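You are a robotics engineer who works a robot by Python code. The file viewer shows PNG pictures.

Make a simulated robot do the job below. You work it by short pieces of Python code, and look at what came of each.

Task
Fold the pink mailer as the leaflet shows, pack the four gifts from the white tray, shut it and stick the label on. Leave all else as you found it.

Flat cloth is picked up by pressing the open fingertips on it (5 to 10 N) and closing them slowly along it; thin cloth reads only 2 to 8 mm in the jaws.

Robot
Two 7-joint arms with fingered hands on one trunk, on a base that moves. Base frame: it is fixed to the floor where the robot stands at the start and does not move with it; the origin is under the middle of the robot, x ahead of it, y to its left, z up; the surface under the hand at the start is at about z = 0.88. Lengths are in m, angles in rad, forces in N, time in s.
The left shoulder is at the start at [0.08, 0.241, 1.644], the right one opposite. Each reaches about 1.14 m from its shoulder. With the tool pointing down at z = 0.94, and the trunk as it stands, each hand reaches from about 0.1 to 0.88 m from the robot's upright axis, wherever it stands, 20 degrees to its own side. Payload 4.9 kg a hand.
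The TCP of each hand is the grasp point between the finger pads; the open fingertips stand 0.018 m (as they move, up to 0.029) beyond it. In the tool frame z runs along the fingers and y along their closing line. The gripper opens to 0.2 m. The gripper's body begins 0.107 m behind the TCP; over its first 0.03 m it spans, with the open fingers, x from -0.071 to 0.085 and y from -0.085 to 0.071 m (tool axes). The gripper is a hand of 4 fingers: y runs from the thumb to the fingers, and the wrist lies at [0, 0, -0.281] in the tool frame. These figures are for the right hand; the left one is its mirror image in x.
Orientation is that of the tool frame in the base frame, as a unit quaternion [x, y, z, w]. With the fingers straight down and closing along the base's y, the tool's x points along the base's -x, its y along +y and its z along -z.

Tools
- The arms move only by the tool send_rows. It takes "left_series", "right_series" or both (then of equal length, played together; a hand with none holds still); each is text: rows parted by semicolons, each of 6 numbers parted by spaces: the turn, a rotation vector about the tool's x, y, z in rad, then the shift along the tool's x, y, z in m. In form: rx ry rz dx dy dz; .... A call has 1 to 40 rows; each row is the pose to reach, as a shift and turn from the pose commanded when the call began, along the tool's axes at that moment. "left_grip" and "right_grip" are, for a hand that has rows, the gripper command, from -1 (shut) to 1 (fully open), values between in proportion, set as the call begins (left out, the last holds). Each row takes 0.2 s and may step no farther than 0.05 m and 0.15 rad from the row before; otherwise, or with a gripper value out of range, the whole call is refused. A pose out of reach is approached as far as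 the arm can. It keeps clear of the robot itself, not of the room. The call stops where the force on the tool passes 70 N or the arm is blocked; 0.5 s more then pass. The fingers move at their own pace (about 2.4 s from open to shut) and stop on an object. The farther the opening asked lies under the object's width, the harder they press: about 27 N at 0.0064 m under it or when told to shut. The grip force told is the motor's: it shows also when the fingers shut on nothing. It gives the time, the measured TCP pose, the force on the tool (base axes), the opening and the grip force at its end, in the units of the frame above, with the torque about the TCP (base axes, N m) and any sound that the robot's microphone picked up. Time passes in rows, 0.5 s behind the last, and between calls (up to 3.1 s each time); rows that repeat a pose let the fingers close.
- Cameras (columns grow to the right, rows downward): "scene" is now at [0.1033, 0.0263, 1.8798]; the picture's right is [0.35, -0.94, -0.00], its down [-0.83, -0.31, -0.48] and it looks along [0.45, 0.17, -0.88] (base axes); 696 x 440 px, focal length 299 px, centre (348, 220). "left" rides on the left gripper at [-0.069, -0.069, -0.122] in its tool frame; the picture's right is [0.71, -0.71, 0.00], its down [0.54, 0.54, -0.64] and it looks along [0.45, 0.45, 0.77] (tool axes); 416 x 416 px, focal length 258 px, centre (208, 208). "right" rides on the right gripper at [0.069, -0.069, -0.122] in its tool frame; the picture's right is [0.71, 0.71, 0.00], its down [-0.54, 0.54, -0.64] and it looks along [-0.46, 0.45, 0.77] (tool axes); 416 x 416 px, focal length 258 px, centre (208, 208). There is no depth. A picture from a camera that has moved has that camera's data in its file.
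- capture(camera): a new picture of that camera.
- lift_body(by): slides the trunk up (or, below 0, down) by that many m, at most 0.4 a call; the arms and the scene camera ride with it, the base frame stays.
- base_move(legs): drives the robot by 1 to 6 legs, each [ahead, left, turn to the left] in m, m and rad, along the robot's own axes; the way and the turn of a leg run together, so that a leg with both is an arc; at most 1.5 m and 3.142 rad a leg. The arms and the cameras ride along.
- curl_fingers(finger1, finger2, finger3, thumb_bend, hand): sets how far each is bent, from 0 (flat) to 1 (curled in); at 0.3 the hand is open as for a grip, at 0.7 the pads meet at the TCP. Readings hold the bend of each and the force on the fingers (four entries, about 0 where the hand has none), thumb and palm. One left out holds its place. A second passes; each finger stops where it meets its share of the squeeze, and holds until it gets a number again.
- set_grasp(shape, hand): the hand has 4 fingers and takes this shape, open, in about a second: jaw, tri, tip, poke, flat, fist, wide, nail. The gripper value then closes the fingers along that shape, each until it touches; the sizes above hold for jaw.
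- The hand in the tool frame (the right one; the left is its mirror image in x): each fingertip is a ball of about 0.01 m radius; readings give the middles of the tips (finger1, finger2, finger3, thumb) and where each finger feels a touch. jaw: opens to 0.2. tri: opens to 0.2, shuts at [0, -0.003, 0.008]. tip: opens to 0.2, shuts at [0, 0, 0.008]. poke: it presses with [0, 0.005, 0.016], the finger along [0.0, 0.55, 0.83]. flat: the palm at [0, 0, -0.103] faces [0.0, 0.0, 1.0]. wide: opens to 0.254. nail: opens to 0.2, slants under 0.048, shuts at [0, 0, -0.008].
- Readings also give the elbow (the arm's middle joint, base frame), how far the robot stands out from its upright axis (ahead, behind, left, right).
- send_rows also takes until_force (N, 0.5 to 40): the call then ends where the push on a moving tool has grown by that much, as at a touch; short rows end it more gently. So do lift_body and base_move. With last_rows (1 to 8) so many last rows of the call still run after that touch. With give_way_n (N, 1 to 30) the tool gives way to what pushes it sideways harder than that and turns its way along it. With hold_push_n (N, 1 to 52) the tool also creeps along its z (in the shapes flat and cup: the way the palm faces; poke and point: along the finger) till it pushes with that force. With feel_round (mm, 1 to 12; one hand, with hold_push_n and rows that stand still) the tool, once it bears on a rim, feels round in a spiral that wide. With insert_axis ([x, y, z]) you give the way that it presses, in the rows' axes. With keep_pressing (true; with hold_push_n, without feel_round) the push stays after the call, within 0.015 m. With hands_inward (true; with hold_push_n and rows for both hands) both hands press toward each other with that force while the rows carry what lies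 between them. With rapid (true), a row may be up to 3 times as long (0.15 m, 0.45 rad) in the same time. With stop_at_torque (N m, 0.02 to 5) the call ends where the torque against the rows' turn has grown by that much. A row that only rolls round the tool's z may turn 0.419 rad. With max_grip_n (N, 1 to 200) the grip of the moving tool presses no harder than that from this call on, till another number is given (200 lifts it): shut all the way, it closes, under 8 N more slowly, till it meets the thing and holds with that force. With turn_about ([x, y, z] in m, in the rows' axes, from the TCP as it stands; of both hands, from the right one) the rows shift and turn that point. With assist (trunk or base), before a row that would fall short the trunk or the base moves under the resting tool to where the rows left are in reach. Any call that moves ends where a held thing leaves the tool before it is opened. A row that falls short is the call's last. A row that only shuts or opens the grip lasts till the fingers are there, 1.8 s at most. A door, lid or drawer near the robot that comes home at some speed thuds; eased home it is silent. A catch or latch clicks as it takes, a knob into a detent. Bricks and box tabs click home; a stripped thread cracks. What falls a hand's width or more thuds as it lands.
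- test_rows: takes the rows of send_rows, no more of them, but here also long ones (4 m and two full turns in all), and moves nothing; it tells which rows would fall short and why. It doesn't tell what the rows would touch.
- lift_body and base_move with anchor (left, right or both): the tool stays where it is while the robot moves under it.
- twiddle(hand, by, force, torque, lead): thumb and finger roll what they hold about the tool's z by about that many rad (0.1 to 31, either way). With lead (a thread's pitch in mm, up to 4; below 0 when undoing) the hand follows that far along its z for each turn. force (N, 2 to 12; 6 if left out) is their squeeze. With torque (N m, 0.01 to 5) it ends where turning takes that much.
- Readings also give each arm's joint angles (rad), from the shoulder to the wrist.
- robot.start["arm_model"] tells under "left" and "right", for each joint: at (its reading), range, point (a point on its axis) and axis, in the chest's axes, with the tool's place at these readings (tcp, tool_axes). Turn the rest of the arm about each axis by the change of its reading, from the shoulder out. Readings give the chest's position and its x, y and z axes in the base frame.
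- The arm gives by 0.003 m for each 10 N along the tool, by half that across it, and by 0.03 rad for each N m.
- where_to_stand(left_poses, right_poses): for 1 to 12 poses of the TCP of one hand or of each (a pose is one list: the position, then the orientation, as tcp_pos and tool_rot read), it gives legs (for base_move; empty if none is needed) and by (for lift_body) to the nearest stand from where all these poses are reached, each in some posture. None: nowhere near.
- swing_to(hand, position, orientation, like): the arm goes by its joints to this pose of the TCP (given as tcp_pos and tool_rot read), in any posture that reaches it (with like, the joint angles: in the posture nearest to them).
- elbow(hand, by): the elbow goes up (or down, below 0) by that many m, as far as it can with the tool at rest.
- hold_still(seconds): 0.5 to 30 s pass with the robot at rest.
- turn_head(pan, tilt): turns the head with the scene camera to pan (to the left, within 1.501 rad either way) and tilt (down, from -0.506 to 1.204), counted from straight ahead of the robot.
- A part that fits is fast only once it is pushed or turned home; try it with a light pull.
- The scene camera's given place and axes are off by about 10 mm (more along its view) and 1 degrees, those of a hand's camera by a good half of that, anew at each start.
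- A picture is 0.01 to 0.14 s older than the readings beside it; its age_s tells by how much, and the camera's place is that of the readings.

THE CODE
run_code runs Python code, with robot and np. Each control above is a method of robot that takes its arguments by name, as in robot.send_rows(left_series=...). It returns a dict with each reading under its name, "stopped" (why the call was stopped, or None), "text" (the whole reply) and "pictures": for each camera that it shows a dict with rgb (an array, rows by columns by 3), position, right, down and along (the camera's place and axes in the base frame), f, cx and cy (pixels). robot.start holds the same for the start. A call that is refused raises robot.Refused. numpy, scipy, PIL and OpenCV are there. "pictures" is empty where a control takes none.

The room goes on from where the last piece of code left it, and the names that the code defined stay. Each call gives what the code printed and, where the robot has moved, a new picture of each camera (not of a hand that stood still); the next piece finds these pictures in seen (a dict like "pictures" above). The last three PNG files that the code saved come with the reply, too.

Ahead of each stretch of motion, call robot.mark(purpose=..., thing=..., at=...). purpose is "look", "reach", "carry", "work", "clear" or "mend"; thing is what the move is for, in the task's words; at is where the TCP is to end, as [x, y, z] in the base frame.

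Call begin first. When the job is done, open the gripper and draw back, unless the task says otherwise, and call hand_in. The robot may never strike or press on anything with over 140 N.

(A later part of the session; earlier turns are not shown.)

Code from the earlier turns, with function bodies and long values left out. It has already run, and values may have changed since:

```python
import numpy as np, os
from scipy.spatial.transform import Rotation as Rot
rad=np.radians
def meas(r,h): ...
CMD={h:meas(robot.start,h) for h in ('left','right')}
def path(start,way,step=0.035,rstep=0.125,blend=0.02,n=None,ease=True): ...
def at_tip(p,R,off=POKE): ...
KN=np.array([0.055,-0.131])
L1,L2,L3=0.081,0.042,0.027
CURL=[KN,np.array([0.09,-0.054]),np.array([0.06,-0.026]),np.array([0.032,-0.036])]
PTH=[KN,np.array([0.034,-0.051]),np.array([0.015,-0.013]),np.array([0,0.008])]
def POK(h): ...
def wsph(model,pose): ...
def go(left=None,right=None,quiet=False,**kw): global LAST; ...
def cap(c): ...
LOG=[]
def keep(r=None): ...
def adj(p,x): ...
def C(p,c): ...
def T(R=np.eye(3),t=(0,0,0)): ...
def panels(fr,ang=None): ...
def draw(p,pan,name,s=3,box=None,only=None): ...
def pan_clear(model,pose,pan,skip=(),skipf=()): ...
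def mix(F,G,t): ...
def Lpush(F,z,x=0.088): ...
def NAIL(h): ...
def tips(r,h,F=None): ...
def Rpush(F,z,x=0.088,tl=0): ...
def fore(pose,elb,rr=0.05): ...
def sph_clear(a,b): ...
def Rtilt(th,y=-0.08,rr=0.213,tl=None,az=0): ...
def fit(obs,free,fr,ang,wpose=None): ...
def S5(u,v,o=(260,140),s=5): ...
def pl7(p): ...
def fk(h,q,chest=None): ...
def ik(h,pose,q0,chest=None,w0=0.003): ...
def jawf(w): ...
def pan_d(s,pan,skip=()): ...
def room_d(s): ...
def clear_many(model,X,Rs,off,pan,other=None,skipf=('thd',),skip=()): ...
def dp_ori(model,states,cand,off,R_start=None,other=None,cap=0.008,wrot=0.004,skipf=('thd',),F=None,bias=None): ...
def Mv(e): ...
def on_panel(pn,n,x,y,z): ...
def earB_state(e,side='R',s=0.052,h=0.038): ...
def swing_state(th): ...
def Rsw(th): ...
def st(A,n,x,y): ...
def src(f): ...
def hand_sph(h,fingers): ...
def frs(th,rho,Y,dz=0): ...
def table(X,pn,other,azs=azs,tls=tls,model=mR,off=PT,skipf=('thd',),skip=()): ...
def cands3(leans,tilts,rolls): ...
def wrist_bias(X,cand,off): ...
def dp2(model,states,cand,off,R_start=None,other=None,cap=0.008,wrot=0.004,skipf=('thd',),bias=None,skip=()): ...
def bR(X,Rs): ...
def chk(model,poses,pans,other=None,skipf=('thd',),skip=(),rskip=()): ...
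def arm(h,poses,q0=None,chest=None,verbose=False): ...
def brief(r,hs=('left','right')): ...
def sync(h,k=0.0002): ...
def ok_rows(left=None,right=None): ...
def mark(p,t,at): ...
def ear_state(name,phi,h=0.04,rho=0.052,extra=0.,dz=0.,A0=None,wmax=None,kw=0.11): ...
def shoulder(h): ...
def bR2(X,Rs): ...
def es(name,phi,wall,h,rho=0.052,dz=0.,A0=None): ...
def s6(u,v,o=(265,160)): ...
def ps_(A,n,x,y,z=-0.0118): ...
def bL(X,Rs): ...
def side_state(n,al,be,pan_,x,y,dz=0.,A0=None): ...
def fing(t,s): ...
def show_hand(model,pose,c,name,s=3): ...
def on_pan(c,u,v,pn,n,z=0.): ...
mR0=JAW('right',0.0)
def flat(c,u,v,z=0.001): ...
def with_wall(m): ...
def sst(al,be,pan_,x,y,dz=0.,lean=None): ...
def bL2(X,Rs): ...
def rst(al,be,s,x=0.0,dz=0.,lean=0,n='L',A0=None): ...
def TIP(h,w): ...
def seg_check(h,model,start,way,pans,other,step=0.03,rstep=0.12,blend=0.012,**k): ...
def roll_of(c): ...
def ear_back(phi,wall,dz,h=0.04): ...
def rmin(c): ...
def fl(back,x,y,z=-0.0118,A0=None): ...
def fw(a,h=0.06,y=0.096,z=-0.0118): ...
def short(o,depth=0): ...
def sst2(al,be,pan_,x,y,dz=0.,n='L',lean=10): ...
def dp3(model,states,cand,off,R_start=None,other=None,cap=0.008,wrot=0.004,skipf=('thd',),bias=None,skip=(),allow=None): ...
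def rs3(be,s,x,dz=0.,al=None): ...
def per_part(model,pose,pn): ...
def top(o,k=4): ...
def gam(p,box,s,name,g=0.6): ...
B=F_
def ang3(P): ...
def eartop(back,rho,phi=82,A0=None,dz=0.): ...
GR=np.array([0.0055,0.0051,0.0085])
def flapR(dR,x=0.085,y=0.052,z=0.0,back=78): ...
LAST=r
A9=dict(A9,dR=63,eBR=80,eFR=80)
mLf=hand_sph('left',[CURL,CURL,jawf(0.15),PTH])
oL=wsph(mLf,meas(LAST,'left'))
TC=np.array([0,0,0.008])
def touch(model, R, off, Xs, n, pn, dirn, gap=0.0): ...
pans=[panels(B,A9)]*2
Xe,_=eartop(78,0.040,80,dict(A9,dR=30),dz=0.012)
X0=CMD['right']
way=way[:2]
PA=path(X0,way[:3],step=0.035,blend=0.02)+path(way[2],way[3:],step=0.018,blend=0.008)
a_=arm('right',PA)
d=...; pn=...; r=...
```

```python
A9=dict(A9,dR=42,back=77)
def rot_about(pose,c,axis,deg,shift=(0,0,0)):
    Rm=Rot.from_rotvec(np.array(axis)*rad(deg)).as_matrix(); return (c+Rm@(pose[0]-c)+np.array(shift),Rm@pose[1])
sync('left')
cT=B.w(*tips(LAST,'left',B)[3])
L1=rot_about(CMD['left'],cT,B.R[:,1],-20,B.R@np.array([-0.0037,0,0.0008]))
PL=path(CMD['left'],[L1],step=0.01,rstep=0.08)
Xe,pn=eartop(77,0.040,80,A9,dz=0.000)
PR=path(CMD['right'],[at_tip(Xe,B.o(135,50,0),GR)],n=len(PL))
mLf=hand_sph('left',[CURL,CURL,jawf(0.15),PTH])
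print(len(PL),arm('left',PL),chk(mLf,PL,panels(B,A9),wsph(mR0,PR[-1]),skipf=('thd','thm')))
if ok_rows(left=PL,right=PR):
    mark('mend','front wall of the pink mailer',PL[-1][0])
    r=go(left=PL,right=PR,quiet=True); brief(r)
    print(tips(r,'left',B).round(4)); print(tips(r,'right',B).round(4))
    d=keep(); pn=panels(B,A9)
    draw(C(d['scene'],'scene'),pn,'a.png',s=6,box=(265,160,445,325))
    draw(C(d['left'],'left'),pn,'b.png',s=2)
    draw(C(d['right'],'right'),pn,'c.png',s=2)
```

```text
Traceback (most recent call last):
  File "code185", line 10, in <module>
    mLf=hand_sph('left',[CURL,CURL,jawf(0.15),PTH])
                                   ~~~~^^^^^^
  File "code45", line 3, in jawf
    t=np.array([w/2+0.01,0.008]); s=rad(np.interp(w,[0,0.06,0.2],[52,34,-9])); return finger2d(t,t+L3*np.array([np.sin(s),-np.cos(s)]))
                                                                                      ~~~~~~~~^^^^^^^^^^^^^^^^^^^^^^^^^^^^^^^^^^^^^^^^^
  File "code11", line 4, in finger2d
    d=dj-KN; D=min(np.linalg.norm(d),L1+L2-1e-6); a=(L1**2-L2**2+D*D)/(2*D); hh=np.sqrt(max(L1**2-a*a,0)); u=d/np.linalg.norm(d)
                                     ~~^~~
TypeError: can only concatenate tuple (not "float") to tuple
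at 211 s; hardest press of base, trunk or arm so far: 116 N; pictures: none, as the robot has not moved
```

```python
Lt=L1
L1=float(np.linalg.norm(mLf[0][[i for i,n in enumerate(mLf[1]) if n=='f3p'][-1],[0,2]]-KN)); print(L1,L2,L3,KN)
print(np.round(jawf(0.15),4), mLf[0][[i for i,n in enumerate(mLf[1]) if n.startswith('f3')]][[5,8,11]].round(4))
print(len(PL),arm('left',PL),chk(mLf,PL,panels(B,A9),wsph(mR0,PR[-1]),skipf=('thd','thm')))
if ok_rows(left=PL,right=PR):
    mark('mend','front wall of the pink mailer',PL[-1][0])
    r=go(left=PL,right=PR,quiet=True); brief(r)
    print(tips(r,'left',B).round(4)); print(tips(r,'right',B).round(4))
    d=keep(); pn=panels(B,A9)
    draw(C(d['scene'],'scene'),pn,'a.png',s=6,box=(265,160,445,325))
    draw(C(d['left'],'left'),pn,'b.png',s=2)
    draw(C(d['right'],'right'),pn,'c.png',s=2)
```

```text
0.081 0.042 0.027 [ 0.055 -0.131]
[[ 0.055  -0.131 ]
 [ 0.0946 -0.0603]
 [ 0.088  -0.0188]
 [ 0.085   0.008 ]] [[ 0.0946  0.     -0.0603  0.0135]
 [ 0.088   0.     -0.0188  0.012 ]
 [ 0.085   0.      0.008   0.0108]]
6 {'margin': (0.55, 6, 0), 'err': np.float64(0.0), 'wall': np.float64(0.118), 'furn': np.float64(0.2), 'q': array([ 0.3 , -0.47, -0.17,  1.94,  0.1 , -1.04,  1.4 ])} {'pan': (0.008, 'front', 'f3d', 1), 'room': {}, 'other': 0.067}
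t 212.4 stopped None
  left [0.4487, 0.2143, 0.9814] F [-2.7, 2.8, 13.3] ff [0.0, 0.1, 0.0, 0.0, 12.7, 0.0] w 0.0466 q [0.188, -0.48, -0.108, 1.958, 0.103, -1.021, 1.456] elb [-0.0858, 0.2051, 1.311]
  right [0.5434, 0.0205, 0.9821] F [-0.9, -0.6, 5.7] ff [0.0, 0.1, 0.0, 0.1, 0.1, 0.1] w 0.0006 q [0.003, -0.246, -0.59, 1.58, -0.819, -0.705, -1.422] elb [0.004, -0.2183, 1.283]
[[-0.0244  0.0785  0.1491]
 [-0.053   0.1126  0.1312]
 [-0.1095  0.0734  0.0549]
 [-0.0317  0.0647  0.0903]]
[[ 0.051  -0.1304  0.0912]
 [ 0.0519 -0.1139  0.0882]
 [ 0.0633 -0.1134  0.1012]
 [ 0.062  -0.1315  0.1021]]
at 212 s; hardest press of base, trunk or arm so far: 116 N; pictures: scene, right, left, a.png, b.png, c.png
```

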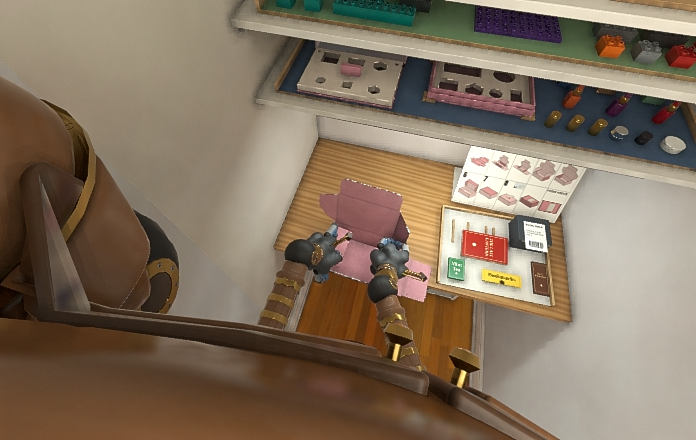

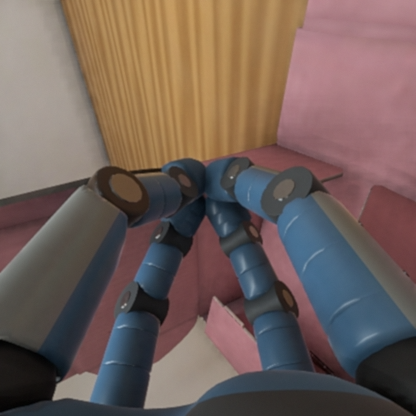

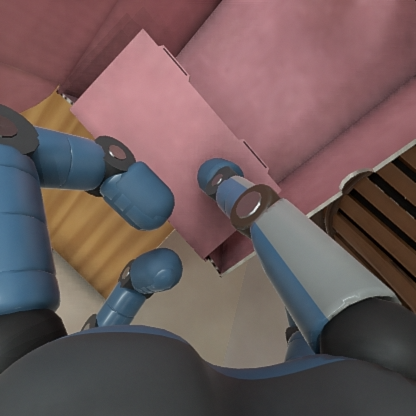

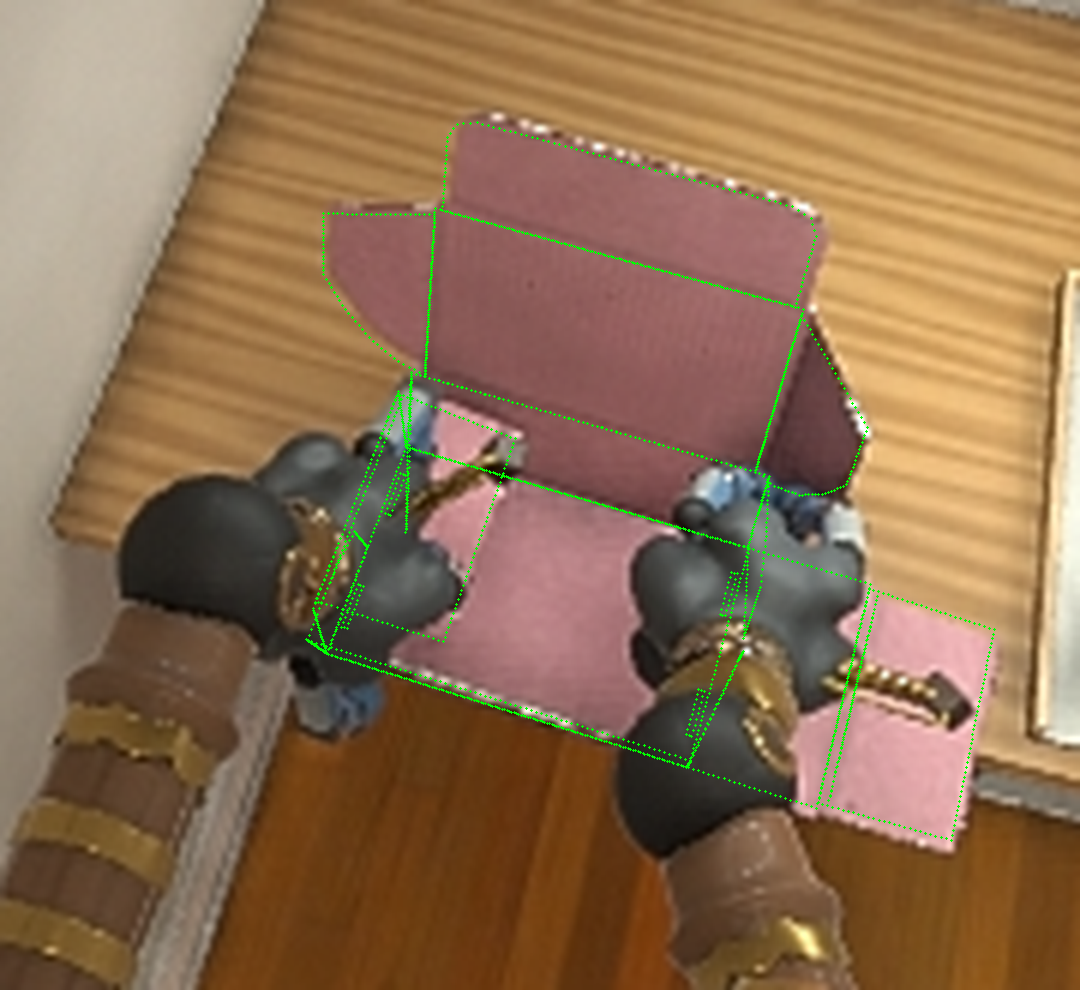

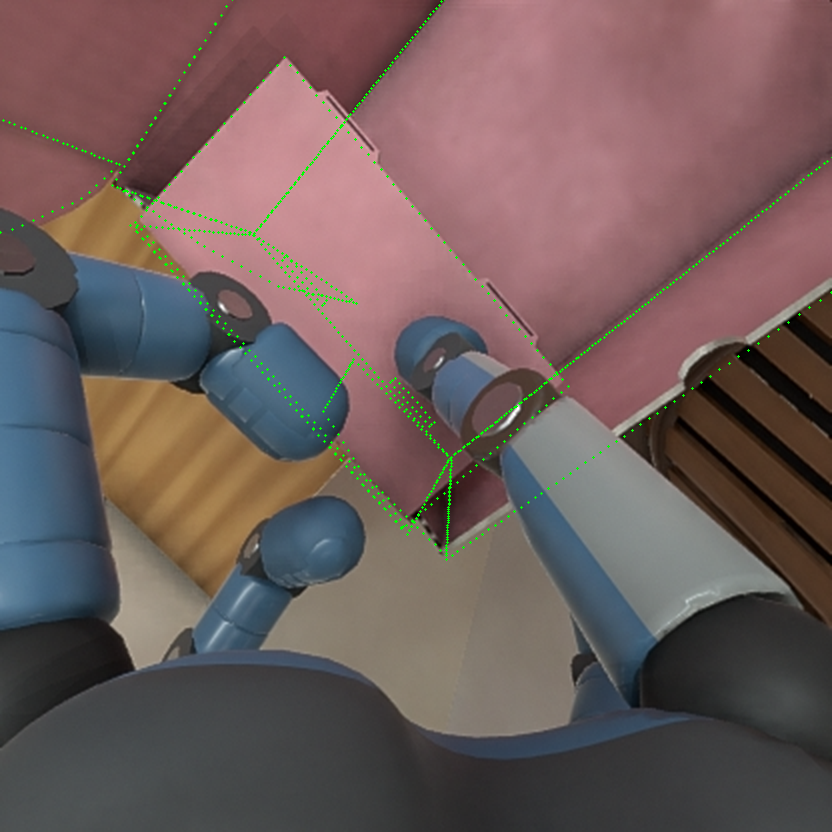

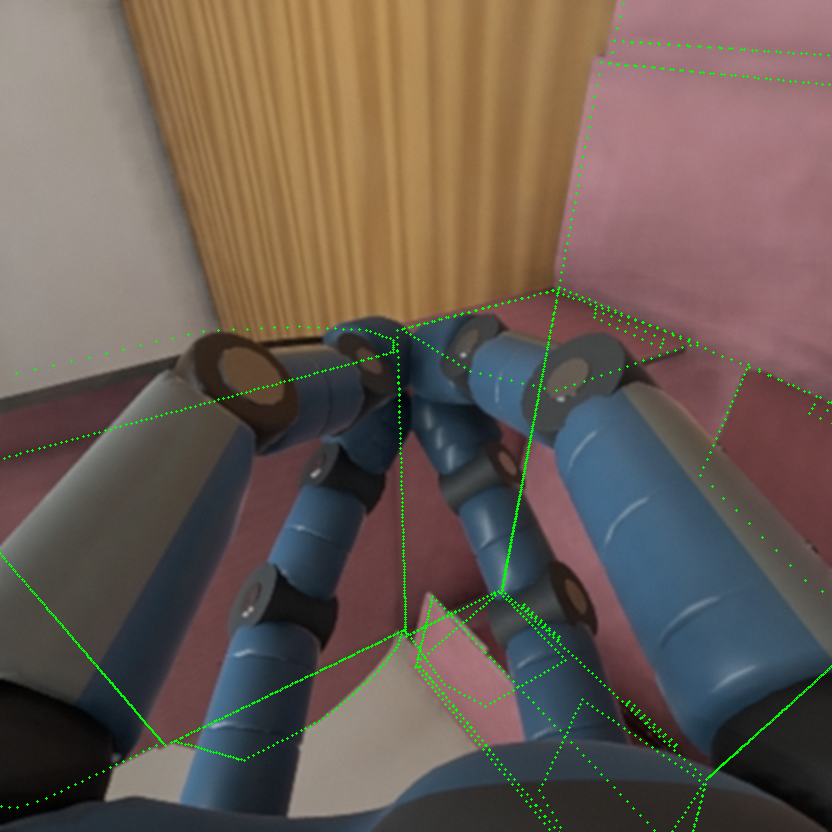

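```python
mark('work','front wall of the pink mailer',meas(LAST,'left')[0])
r=robot.curl_fingers(finger3=0.50,hand='left'); LAST=r; brief(r)
print(r['left_bend'],r['left_fingertips']); print(tips(r,'left',B).round(4))
d=keep(); pn=panels(B,dict(A9,front=88))
draw(C(d['scene'],'scene'),pn,'a.png',s=6,box=(265,160,445,325))
draw(C(d['left'],'left'),pn,'b.png',s=2)
```

```text
t 213.2 stopped None
  left [0.4486, 0.2144, 0.9812] F [-3.4, 1.7, 13.0] ff [0.0, 0.0, 7.1, 0.1, 14.9, 0.0] w 0.0466 q [0.188, -0.48, -0.108, 1.958, 0.101, -1.023, 1.457] elb [-0.0858, 0.2051, 1.311]
  right [0.5435, 0.0205, 0.982] F [-0.7, -1.8, 4.8] ff [0.0, 0.0, 0.1, 0.1, 0.0, 0.0] w 0.0006 q [0.003, -0.246, -0.59, 1.58, -0.819, -0.705, -1.422] elb [0.004, -0.2183, 1.283]
[0.75, 0.75, 0.45, 0.81] [[-0.0336, -0.0005, -0.0381], [-0.0003, 0.034, -0.0387], [0.0717, -0.0001, 0.008], [-0.0003, -0.0087, 0.0122]]
[[-0.0245  0.0786  0.1489]
 [-0.0531  0.1127  0.131 ]
 [-0.0975  0.0732  0.0603]
 [-0.0318  0.0648  0.0901]]
at 213 s; hardest press of base, trunk or arm so far: 116 N; pictures: scene, a.png, b.png
```

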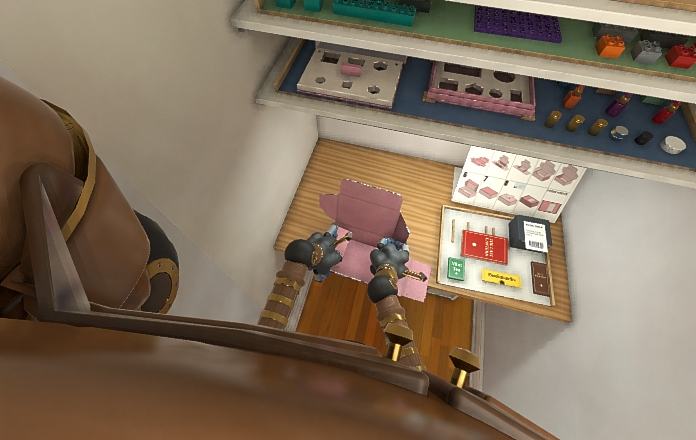

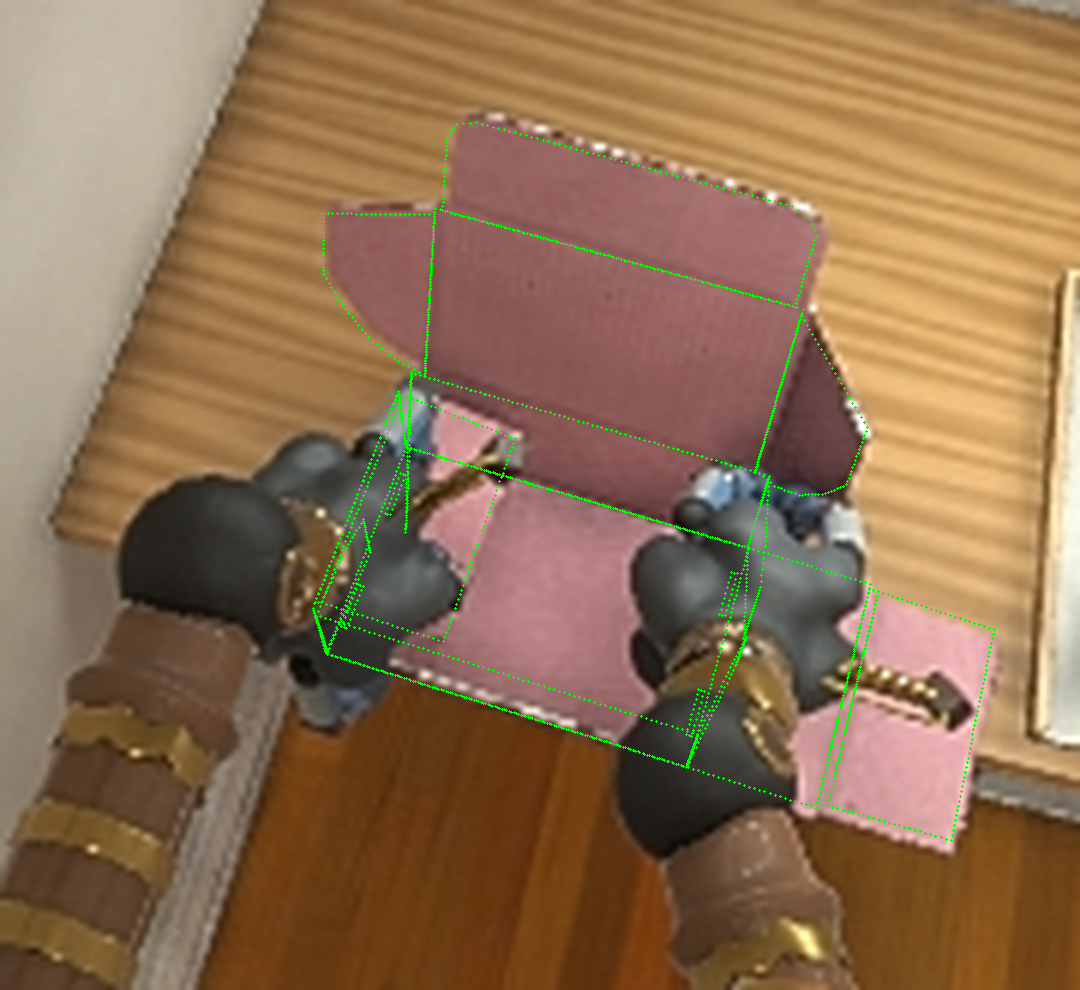

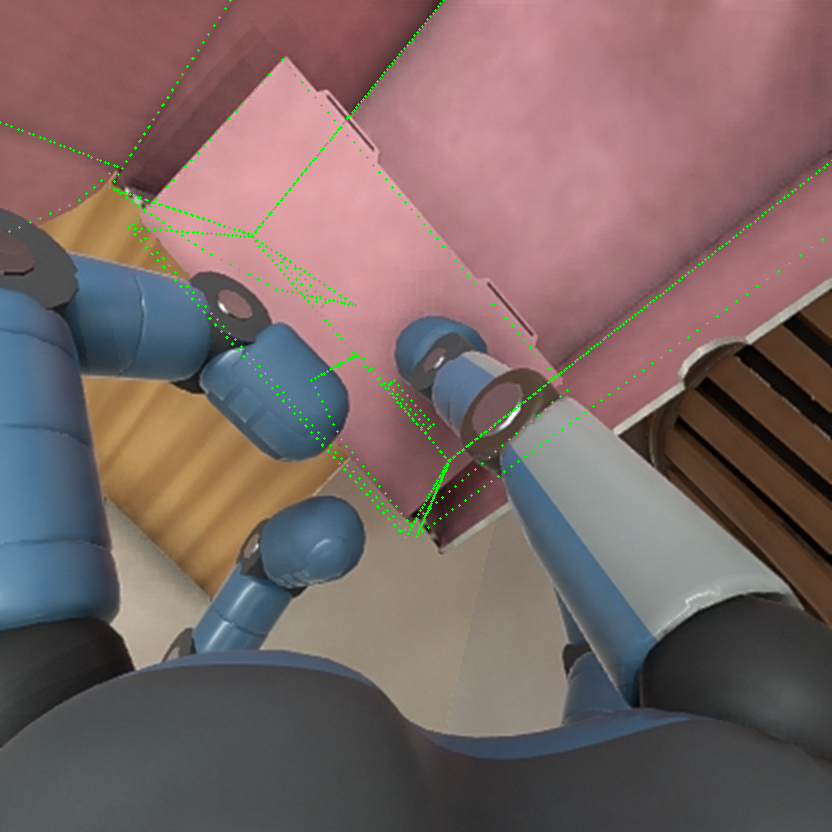

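```python
XL=CMD['left']; XR=CMD['right']
PL=path(XL,[(XL[0]+B.R@np.array([0,-0.0015,0.004]),XL[1])],n=2,ease=False)
PR=[]
X77,_=eartop(77,0.040,80,A9)
for bk,dz in ((77,-0.001),(78,-0.002),(80,-0.0025),(82.5,-0.0025),(85,-0.0025),(87.5,-0.0025),(89.5,-0.0025),(91,-0.0025)):
    X,_=eartop(bk,0.040,80,A9,dz=dz); PR.append((XR[0]+X-X77+B.R@np.array([0,-0.001,0]),XR[1]))
if ok_rows(left=PL,right=PR):
    mark('work','back wall of the pink mailer',PR[-1][0])
    r=go(left=PL,right=PR,quiet=True); brief(r)
    print(r['left_bend']); print(tips(r,'left',B).round(4)); print(tips(r,'right',B).round(4))
    d=keep(); pn=panels(B,dict(A9,back=90))
    draw(C(d['scene'],'scene'),pn,'a.png',s=6,box=(265,160,445,325))
    draw(C(d['left'],'left'),pn,'b.png',s=2)
    draw(C(d['right'],'right'),pn,'c.png',s=2)
```

```text
t 215.3 stopped None
  left [0.4475, 0.2123, 0.9812] F [-1.3, 2.1, 5.0] ff [0.1, 0.0, 3.3, 0.0, 6.0, 0.1] w 0.049 q [0.188, -0.48, -0.115, 1.96, 0.093, -1.026, 1.463] elb [-0.0865, 0.2046, 1.3109]
  right [0.529, 0.0181, 0.9736] F [2.8, -0.1, 7.7] ff [7.7, 6.2, 0.0, 0.0, 0.1, 0.0] w 0.0007 q [0.002, -0.278, -0.585, 1.574, -0.871, -0.677, -1.381] elb [-0.0093, -0.22, 1.2866]
[0.75, 0.75, 0.48, 0.77]
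[[-0.0255  0.0765  0.1489]
 [-0.0541  0.1106  0.131 ]
 [-0.0933  0.0723  0.0621]
 [-0.0322  0.0579  0.0885]]
[[ 0.0371 -0.1328  0.0818]
 [ 0.0368 -0.1173  0.0825]
 [ 0.05   -0.1153  0.0932]
 [ 0.0485 -0.1344  0.0927]]
at 216 s; hardest press of base, trunk or arm so far: 116 N; pictures: scene, right, a.png, b.png, c.png
```

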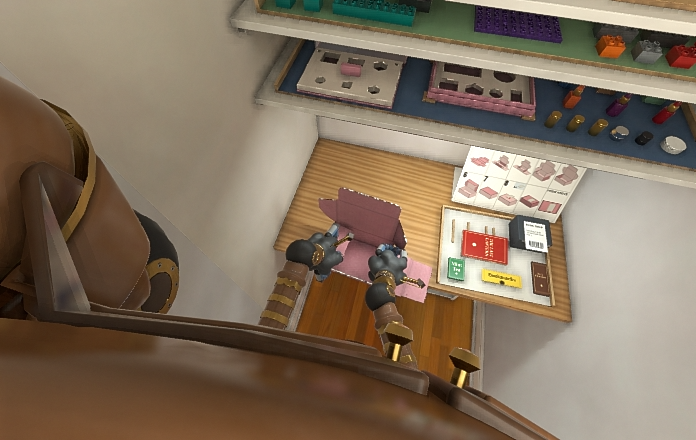

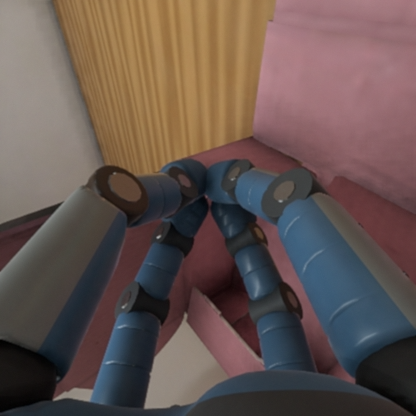

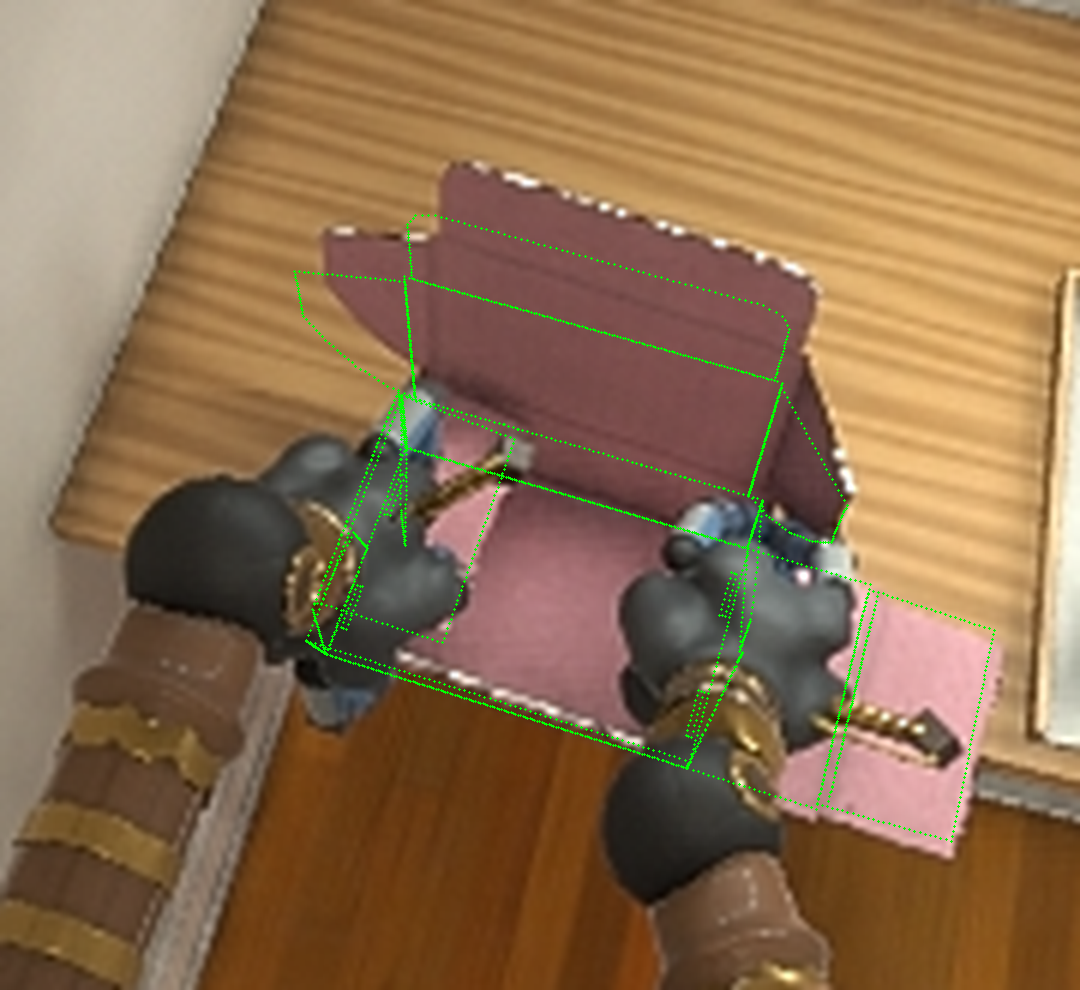

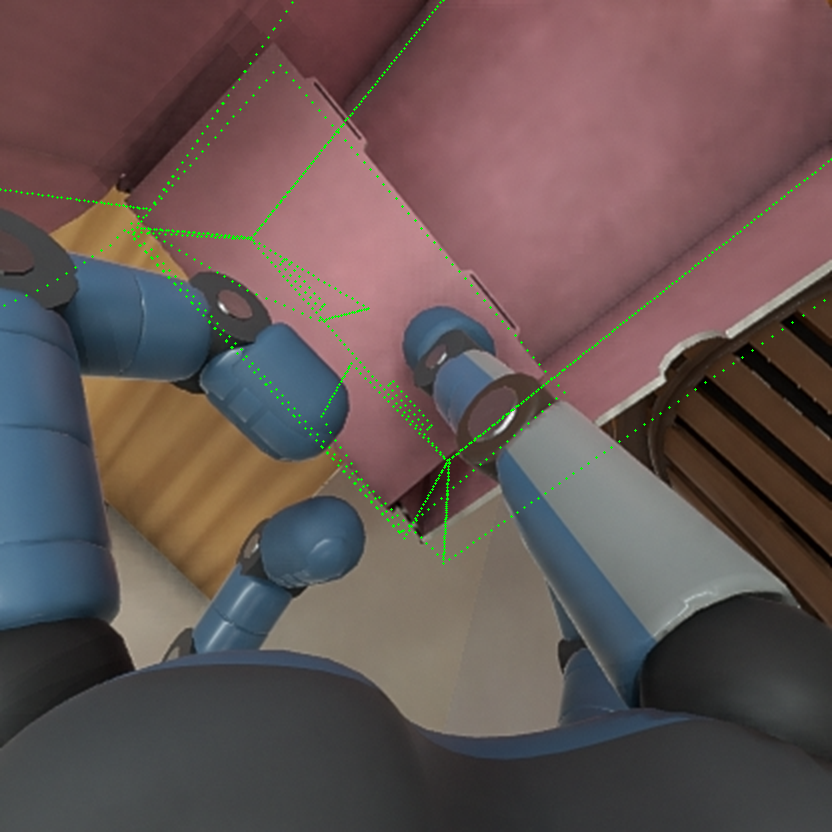

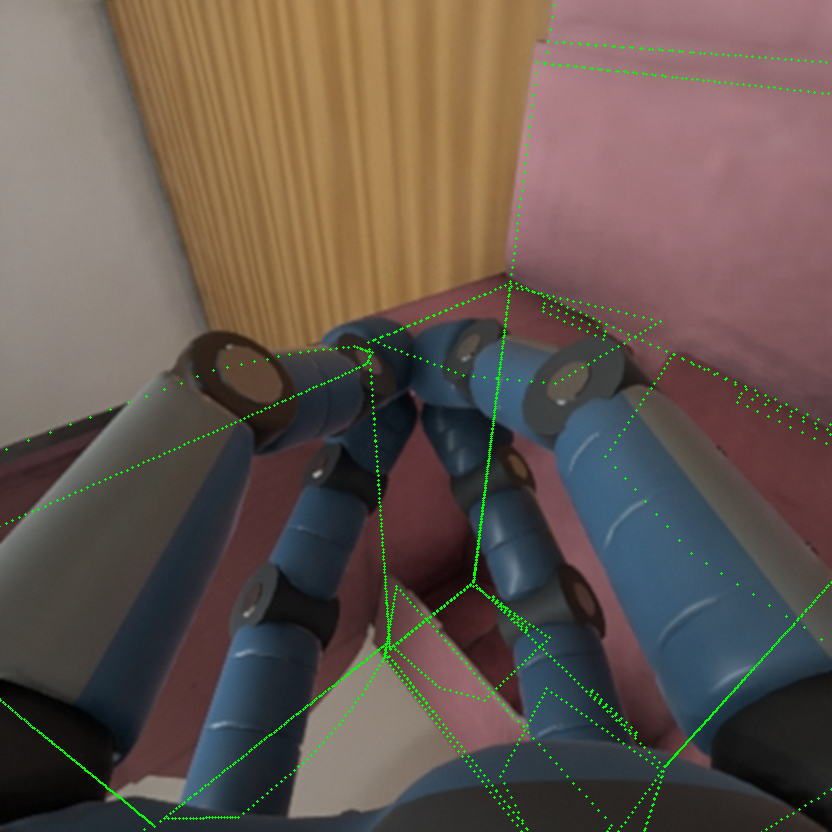

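```python
d=LOG[-1]; pl=C(d['left'],'left'); pr=C(d['right'],'right'); pS=C(d['scene'],'scene')
gam(pl,(30,0,200,150),6,'a.png',0.6); gam(pl,(170,130,400,290),5,'b.png',0.6); gam(pr,(170,110,416,390),4,'c.png',0.55)
print(LAST['left_fingertips'],LAST['left_touch'])
```

```text
[[-0.0336, -0.0005, -0.0381], [-0.0003, 0.034, -0.0387], [0.066, 0.001, 0.009], [-0.0003, -0.0133, 0.0145]] [None, None, [0.058, -0.0002, 0.0101], [0.0062, -0.0164, 0.0248]]
at 216 s; hardest press of base, trunk or arm so far: 116 N; pictures: a.png, b.png, c.png
```

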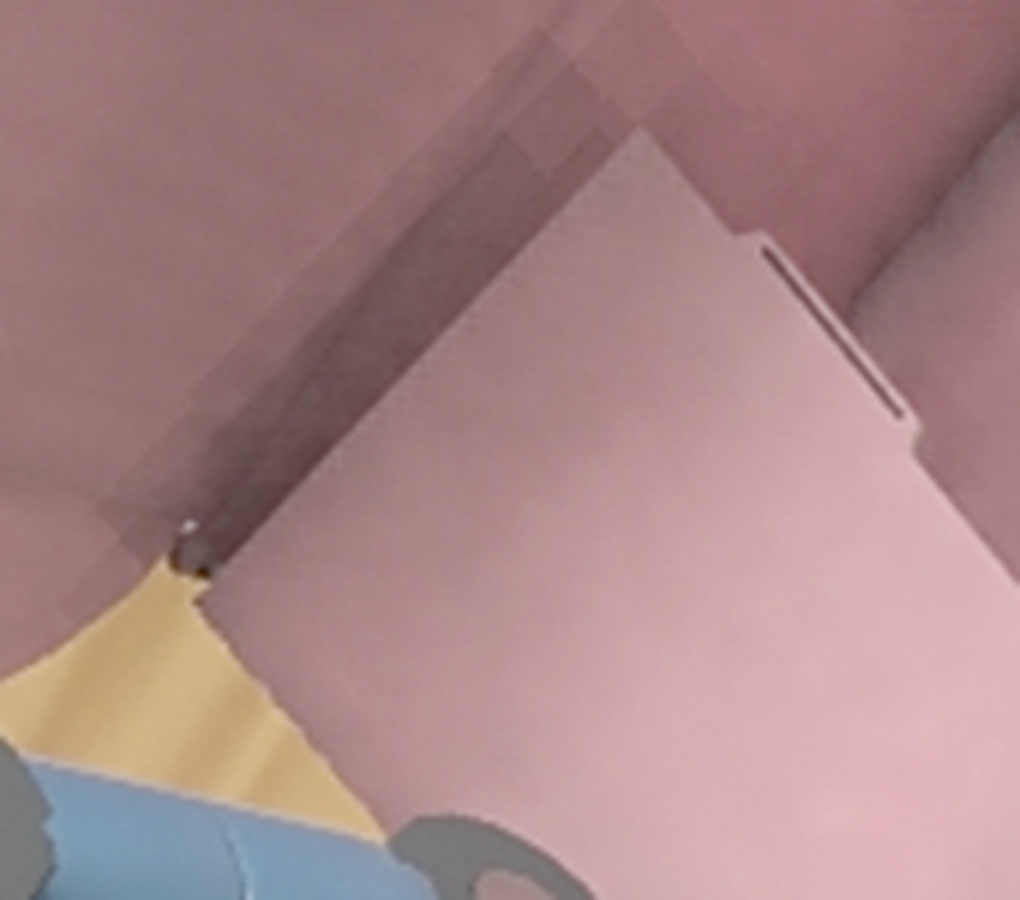

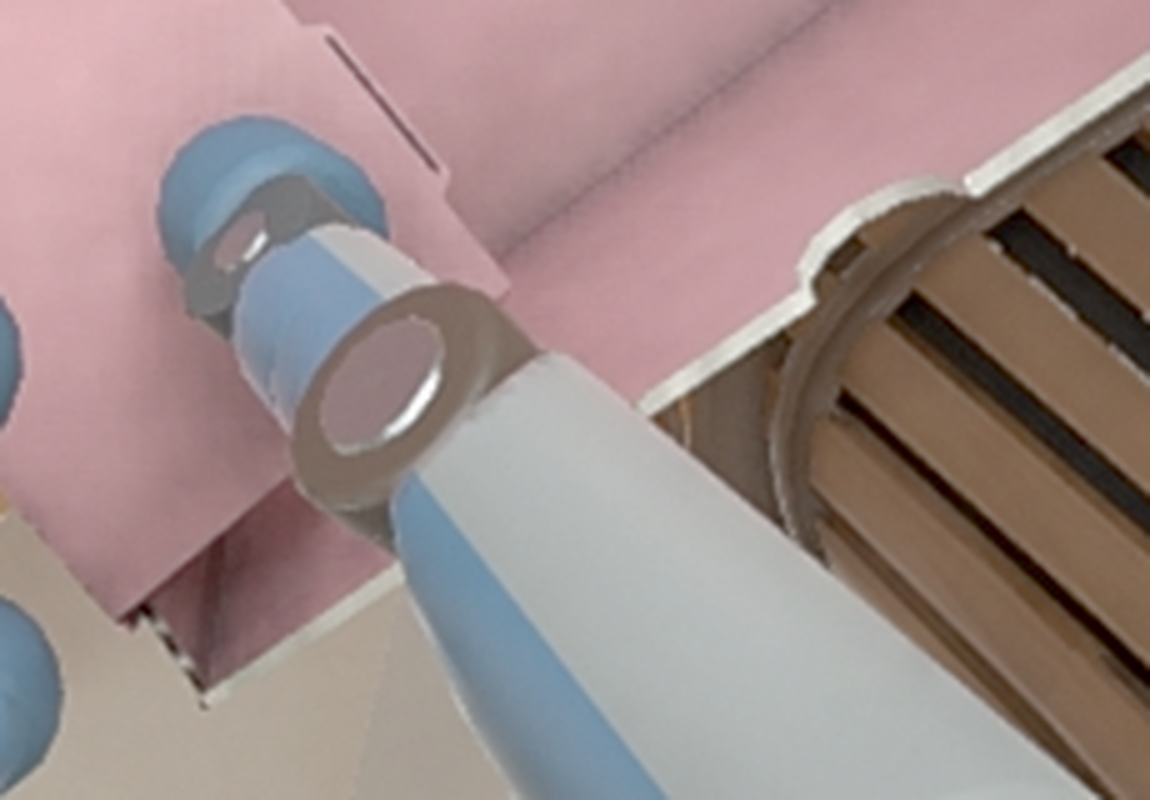

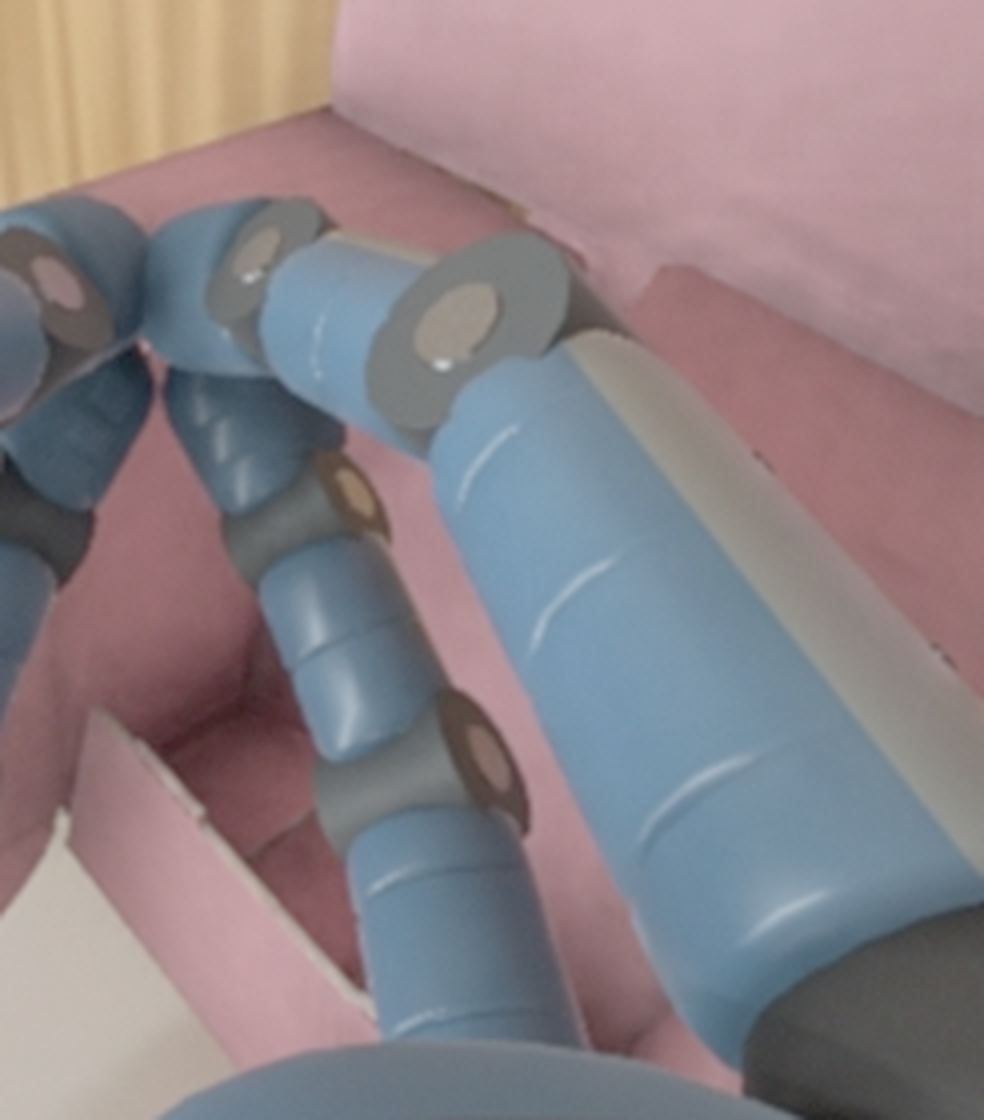

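```python
obs=[(pl,136.7,20.8,'iL',(0.0695,0.075)),(pl,62.5,100,'iL',(0.072,0)),(pl,58.7,94.2,'back',(0.077,0.1165)),(pl,272,188.4,'iL',(-0.0695,0.075)),(pl,193.6,254.4,'iL',(-0.072,0)),(pl,211,270,'front',(-0.077,0.1165)),
(pr,252.5,136.8,'base',(0.0755,-0.1175)),(pr,194.3,286.8,'iL',(0.0695,0.075)),(pr,187.5,320,'iL',(0.072,0)),(pr,337,177,'eFR',(-0.003,-0.071)),(pr,328,373,'base',(-0.0755,0.1165)),
(pS,*s6(324,232),'dL',(0.12,0.068)),(pS,*s6(803,350),'lid',(0.149,-0.1075)),(pS,*s6(1003,637),'iR',(0.0695,-0.075)),(pS,*s6(955,858),'iR',(-0.0695,-0.075))]
F_,A_=fit(obs,['front','back','sL','iL','eFR'],B,dict(A9,back=87),wpose=(0.008,0.008,3))
pn=panels(F_,A_)
draw(pl,pn,'a.png',s=3,box=(0,0,416,300)); draw(pr,pn,'b.png',s=4,box=(170,110,416,390)); draw(pS,pn,'c.png',s=6,box=(265,160,445,325))
print(tips(LAST,'left',F_).round(4),tips(LAST,'right',F_).round(4))
```

```text
shift [ 0.0051 -0.0032 -1.9138] {'front': np.float64(79.2), 'back': np.float64(84.8), 'sL': np.float64(88.2), 'iL': np.float64(100.1), 'eFR': np.float64(83.5)} res [ 0.4 -0.6 -0.7  0.1 -0.2 -1.4  1.1  0.2 -0.1  0.8 -0.   0.   1.2 -1.2
  0.5  0.   0.4  1.3 -0.7 -0.4 -1.8  2.  -0.2  0.5  0.1  0.5 -0.4  0.4
 -0.8 -2. ]
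[[-0.0333  0.0787  0.1489]
 [-0.063   0.1118  0.131 ]
 [-0.1009  0.0722  0.0621]
 [-0.0394  0.0599  0.0885]] [[ 0.0363 -0.1284  0.0818]
 [ 0.0355 -0.113   0.0825]
 [ 0.0486 -0.1105  0.0932]
 [ 0.0477 -0.1297  0.0927]]
at 216 s; hardest press of base, trunk or arm so far: 116 N; pictures: a.png, b.png, c.png
```

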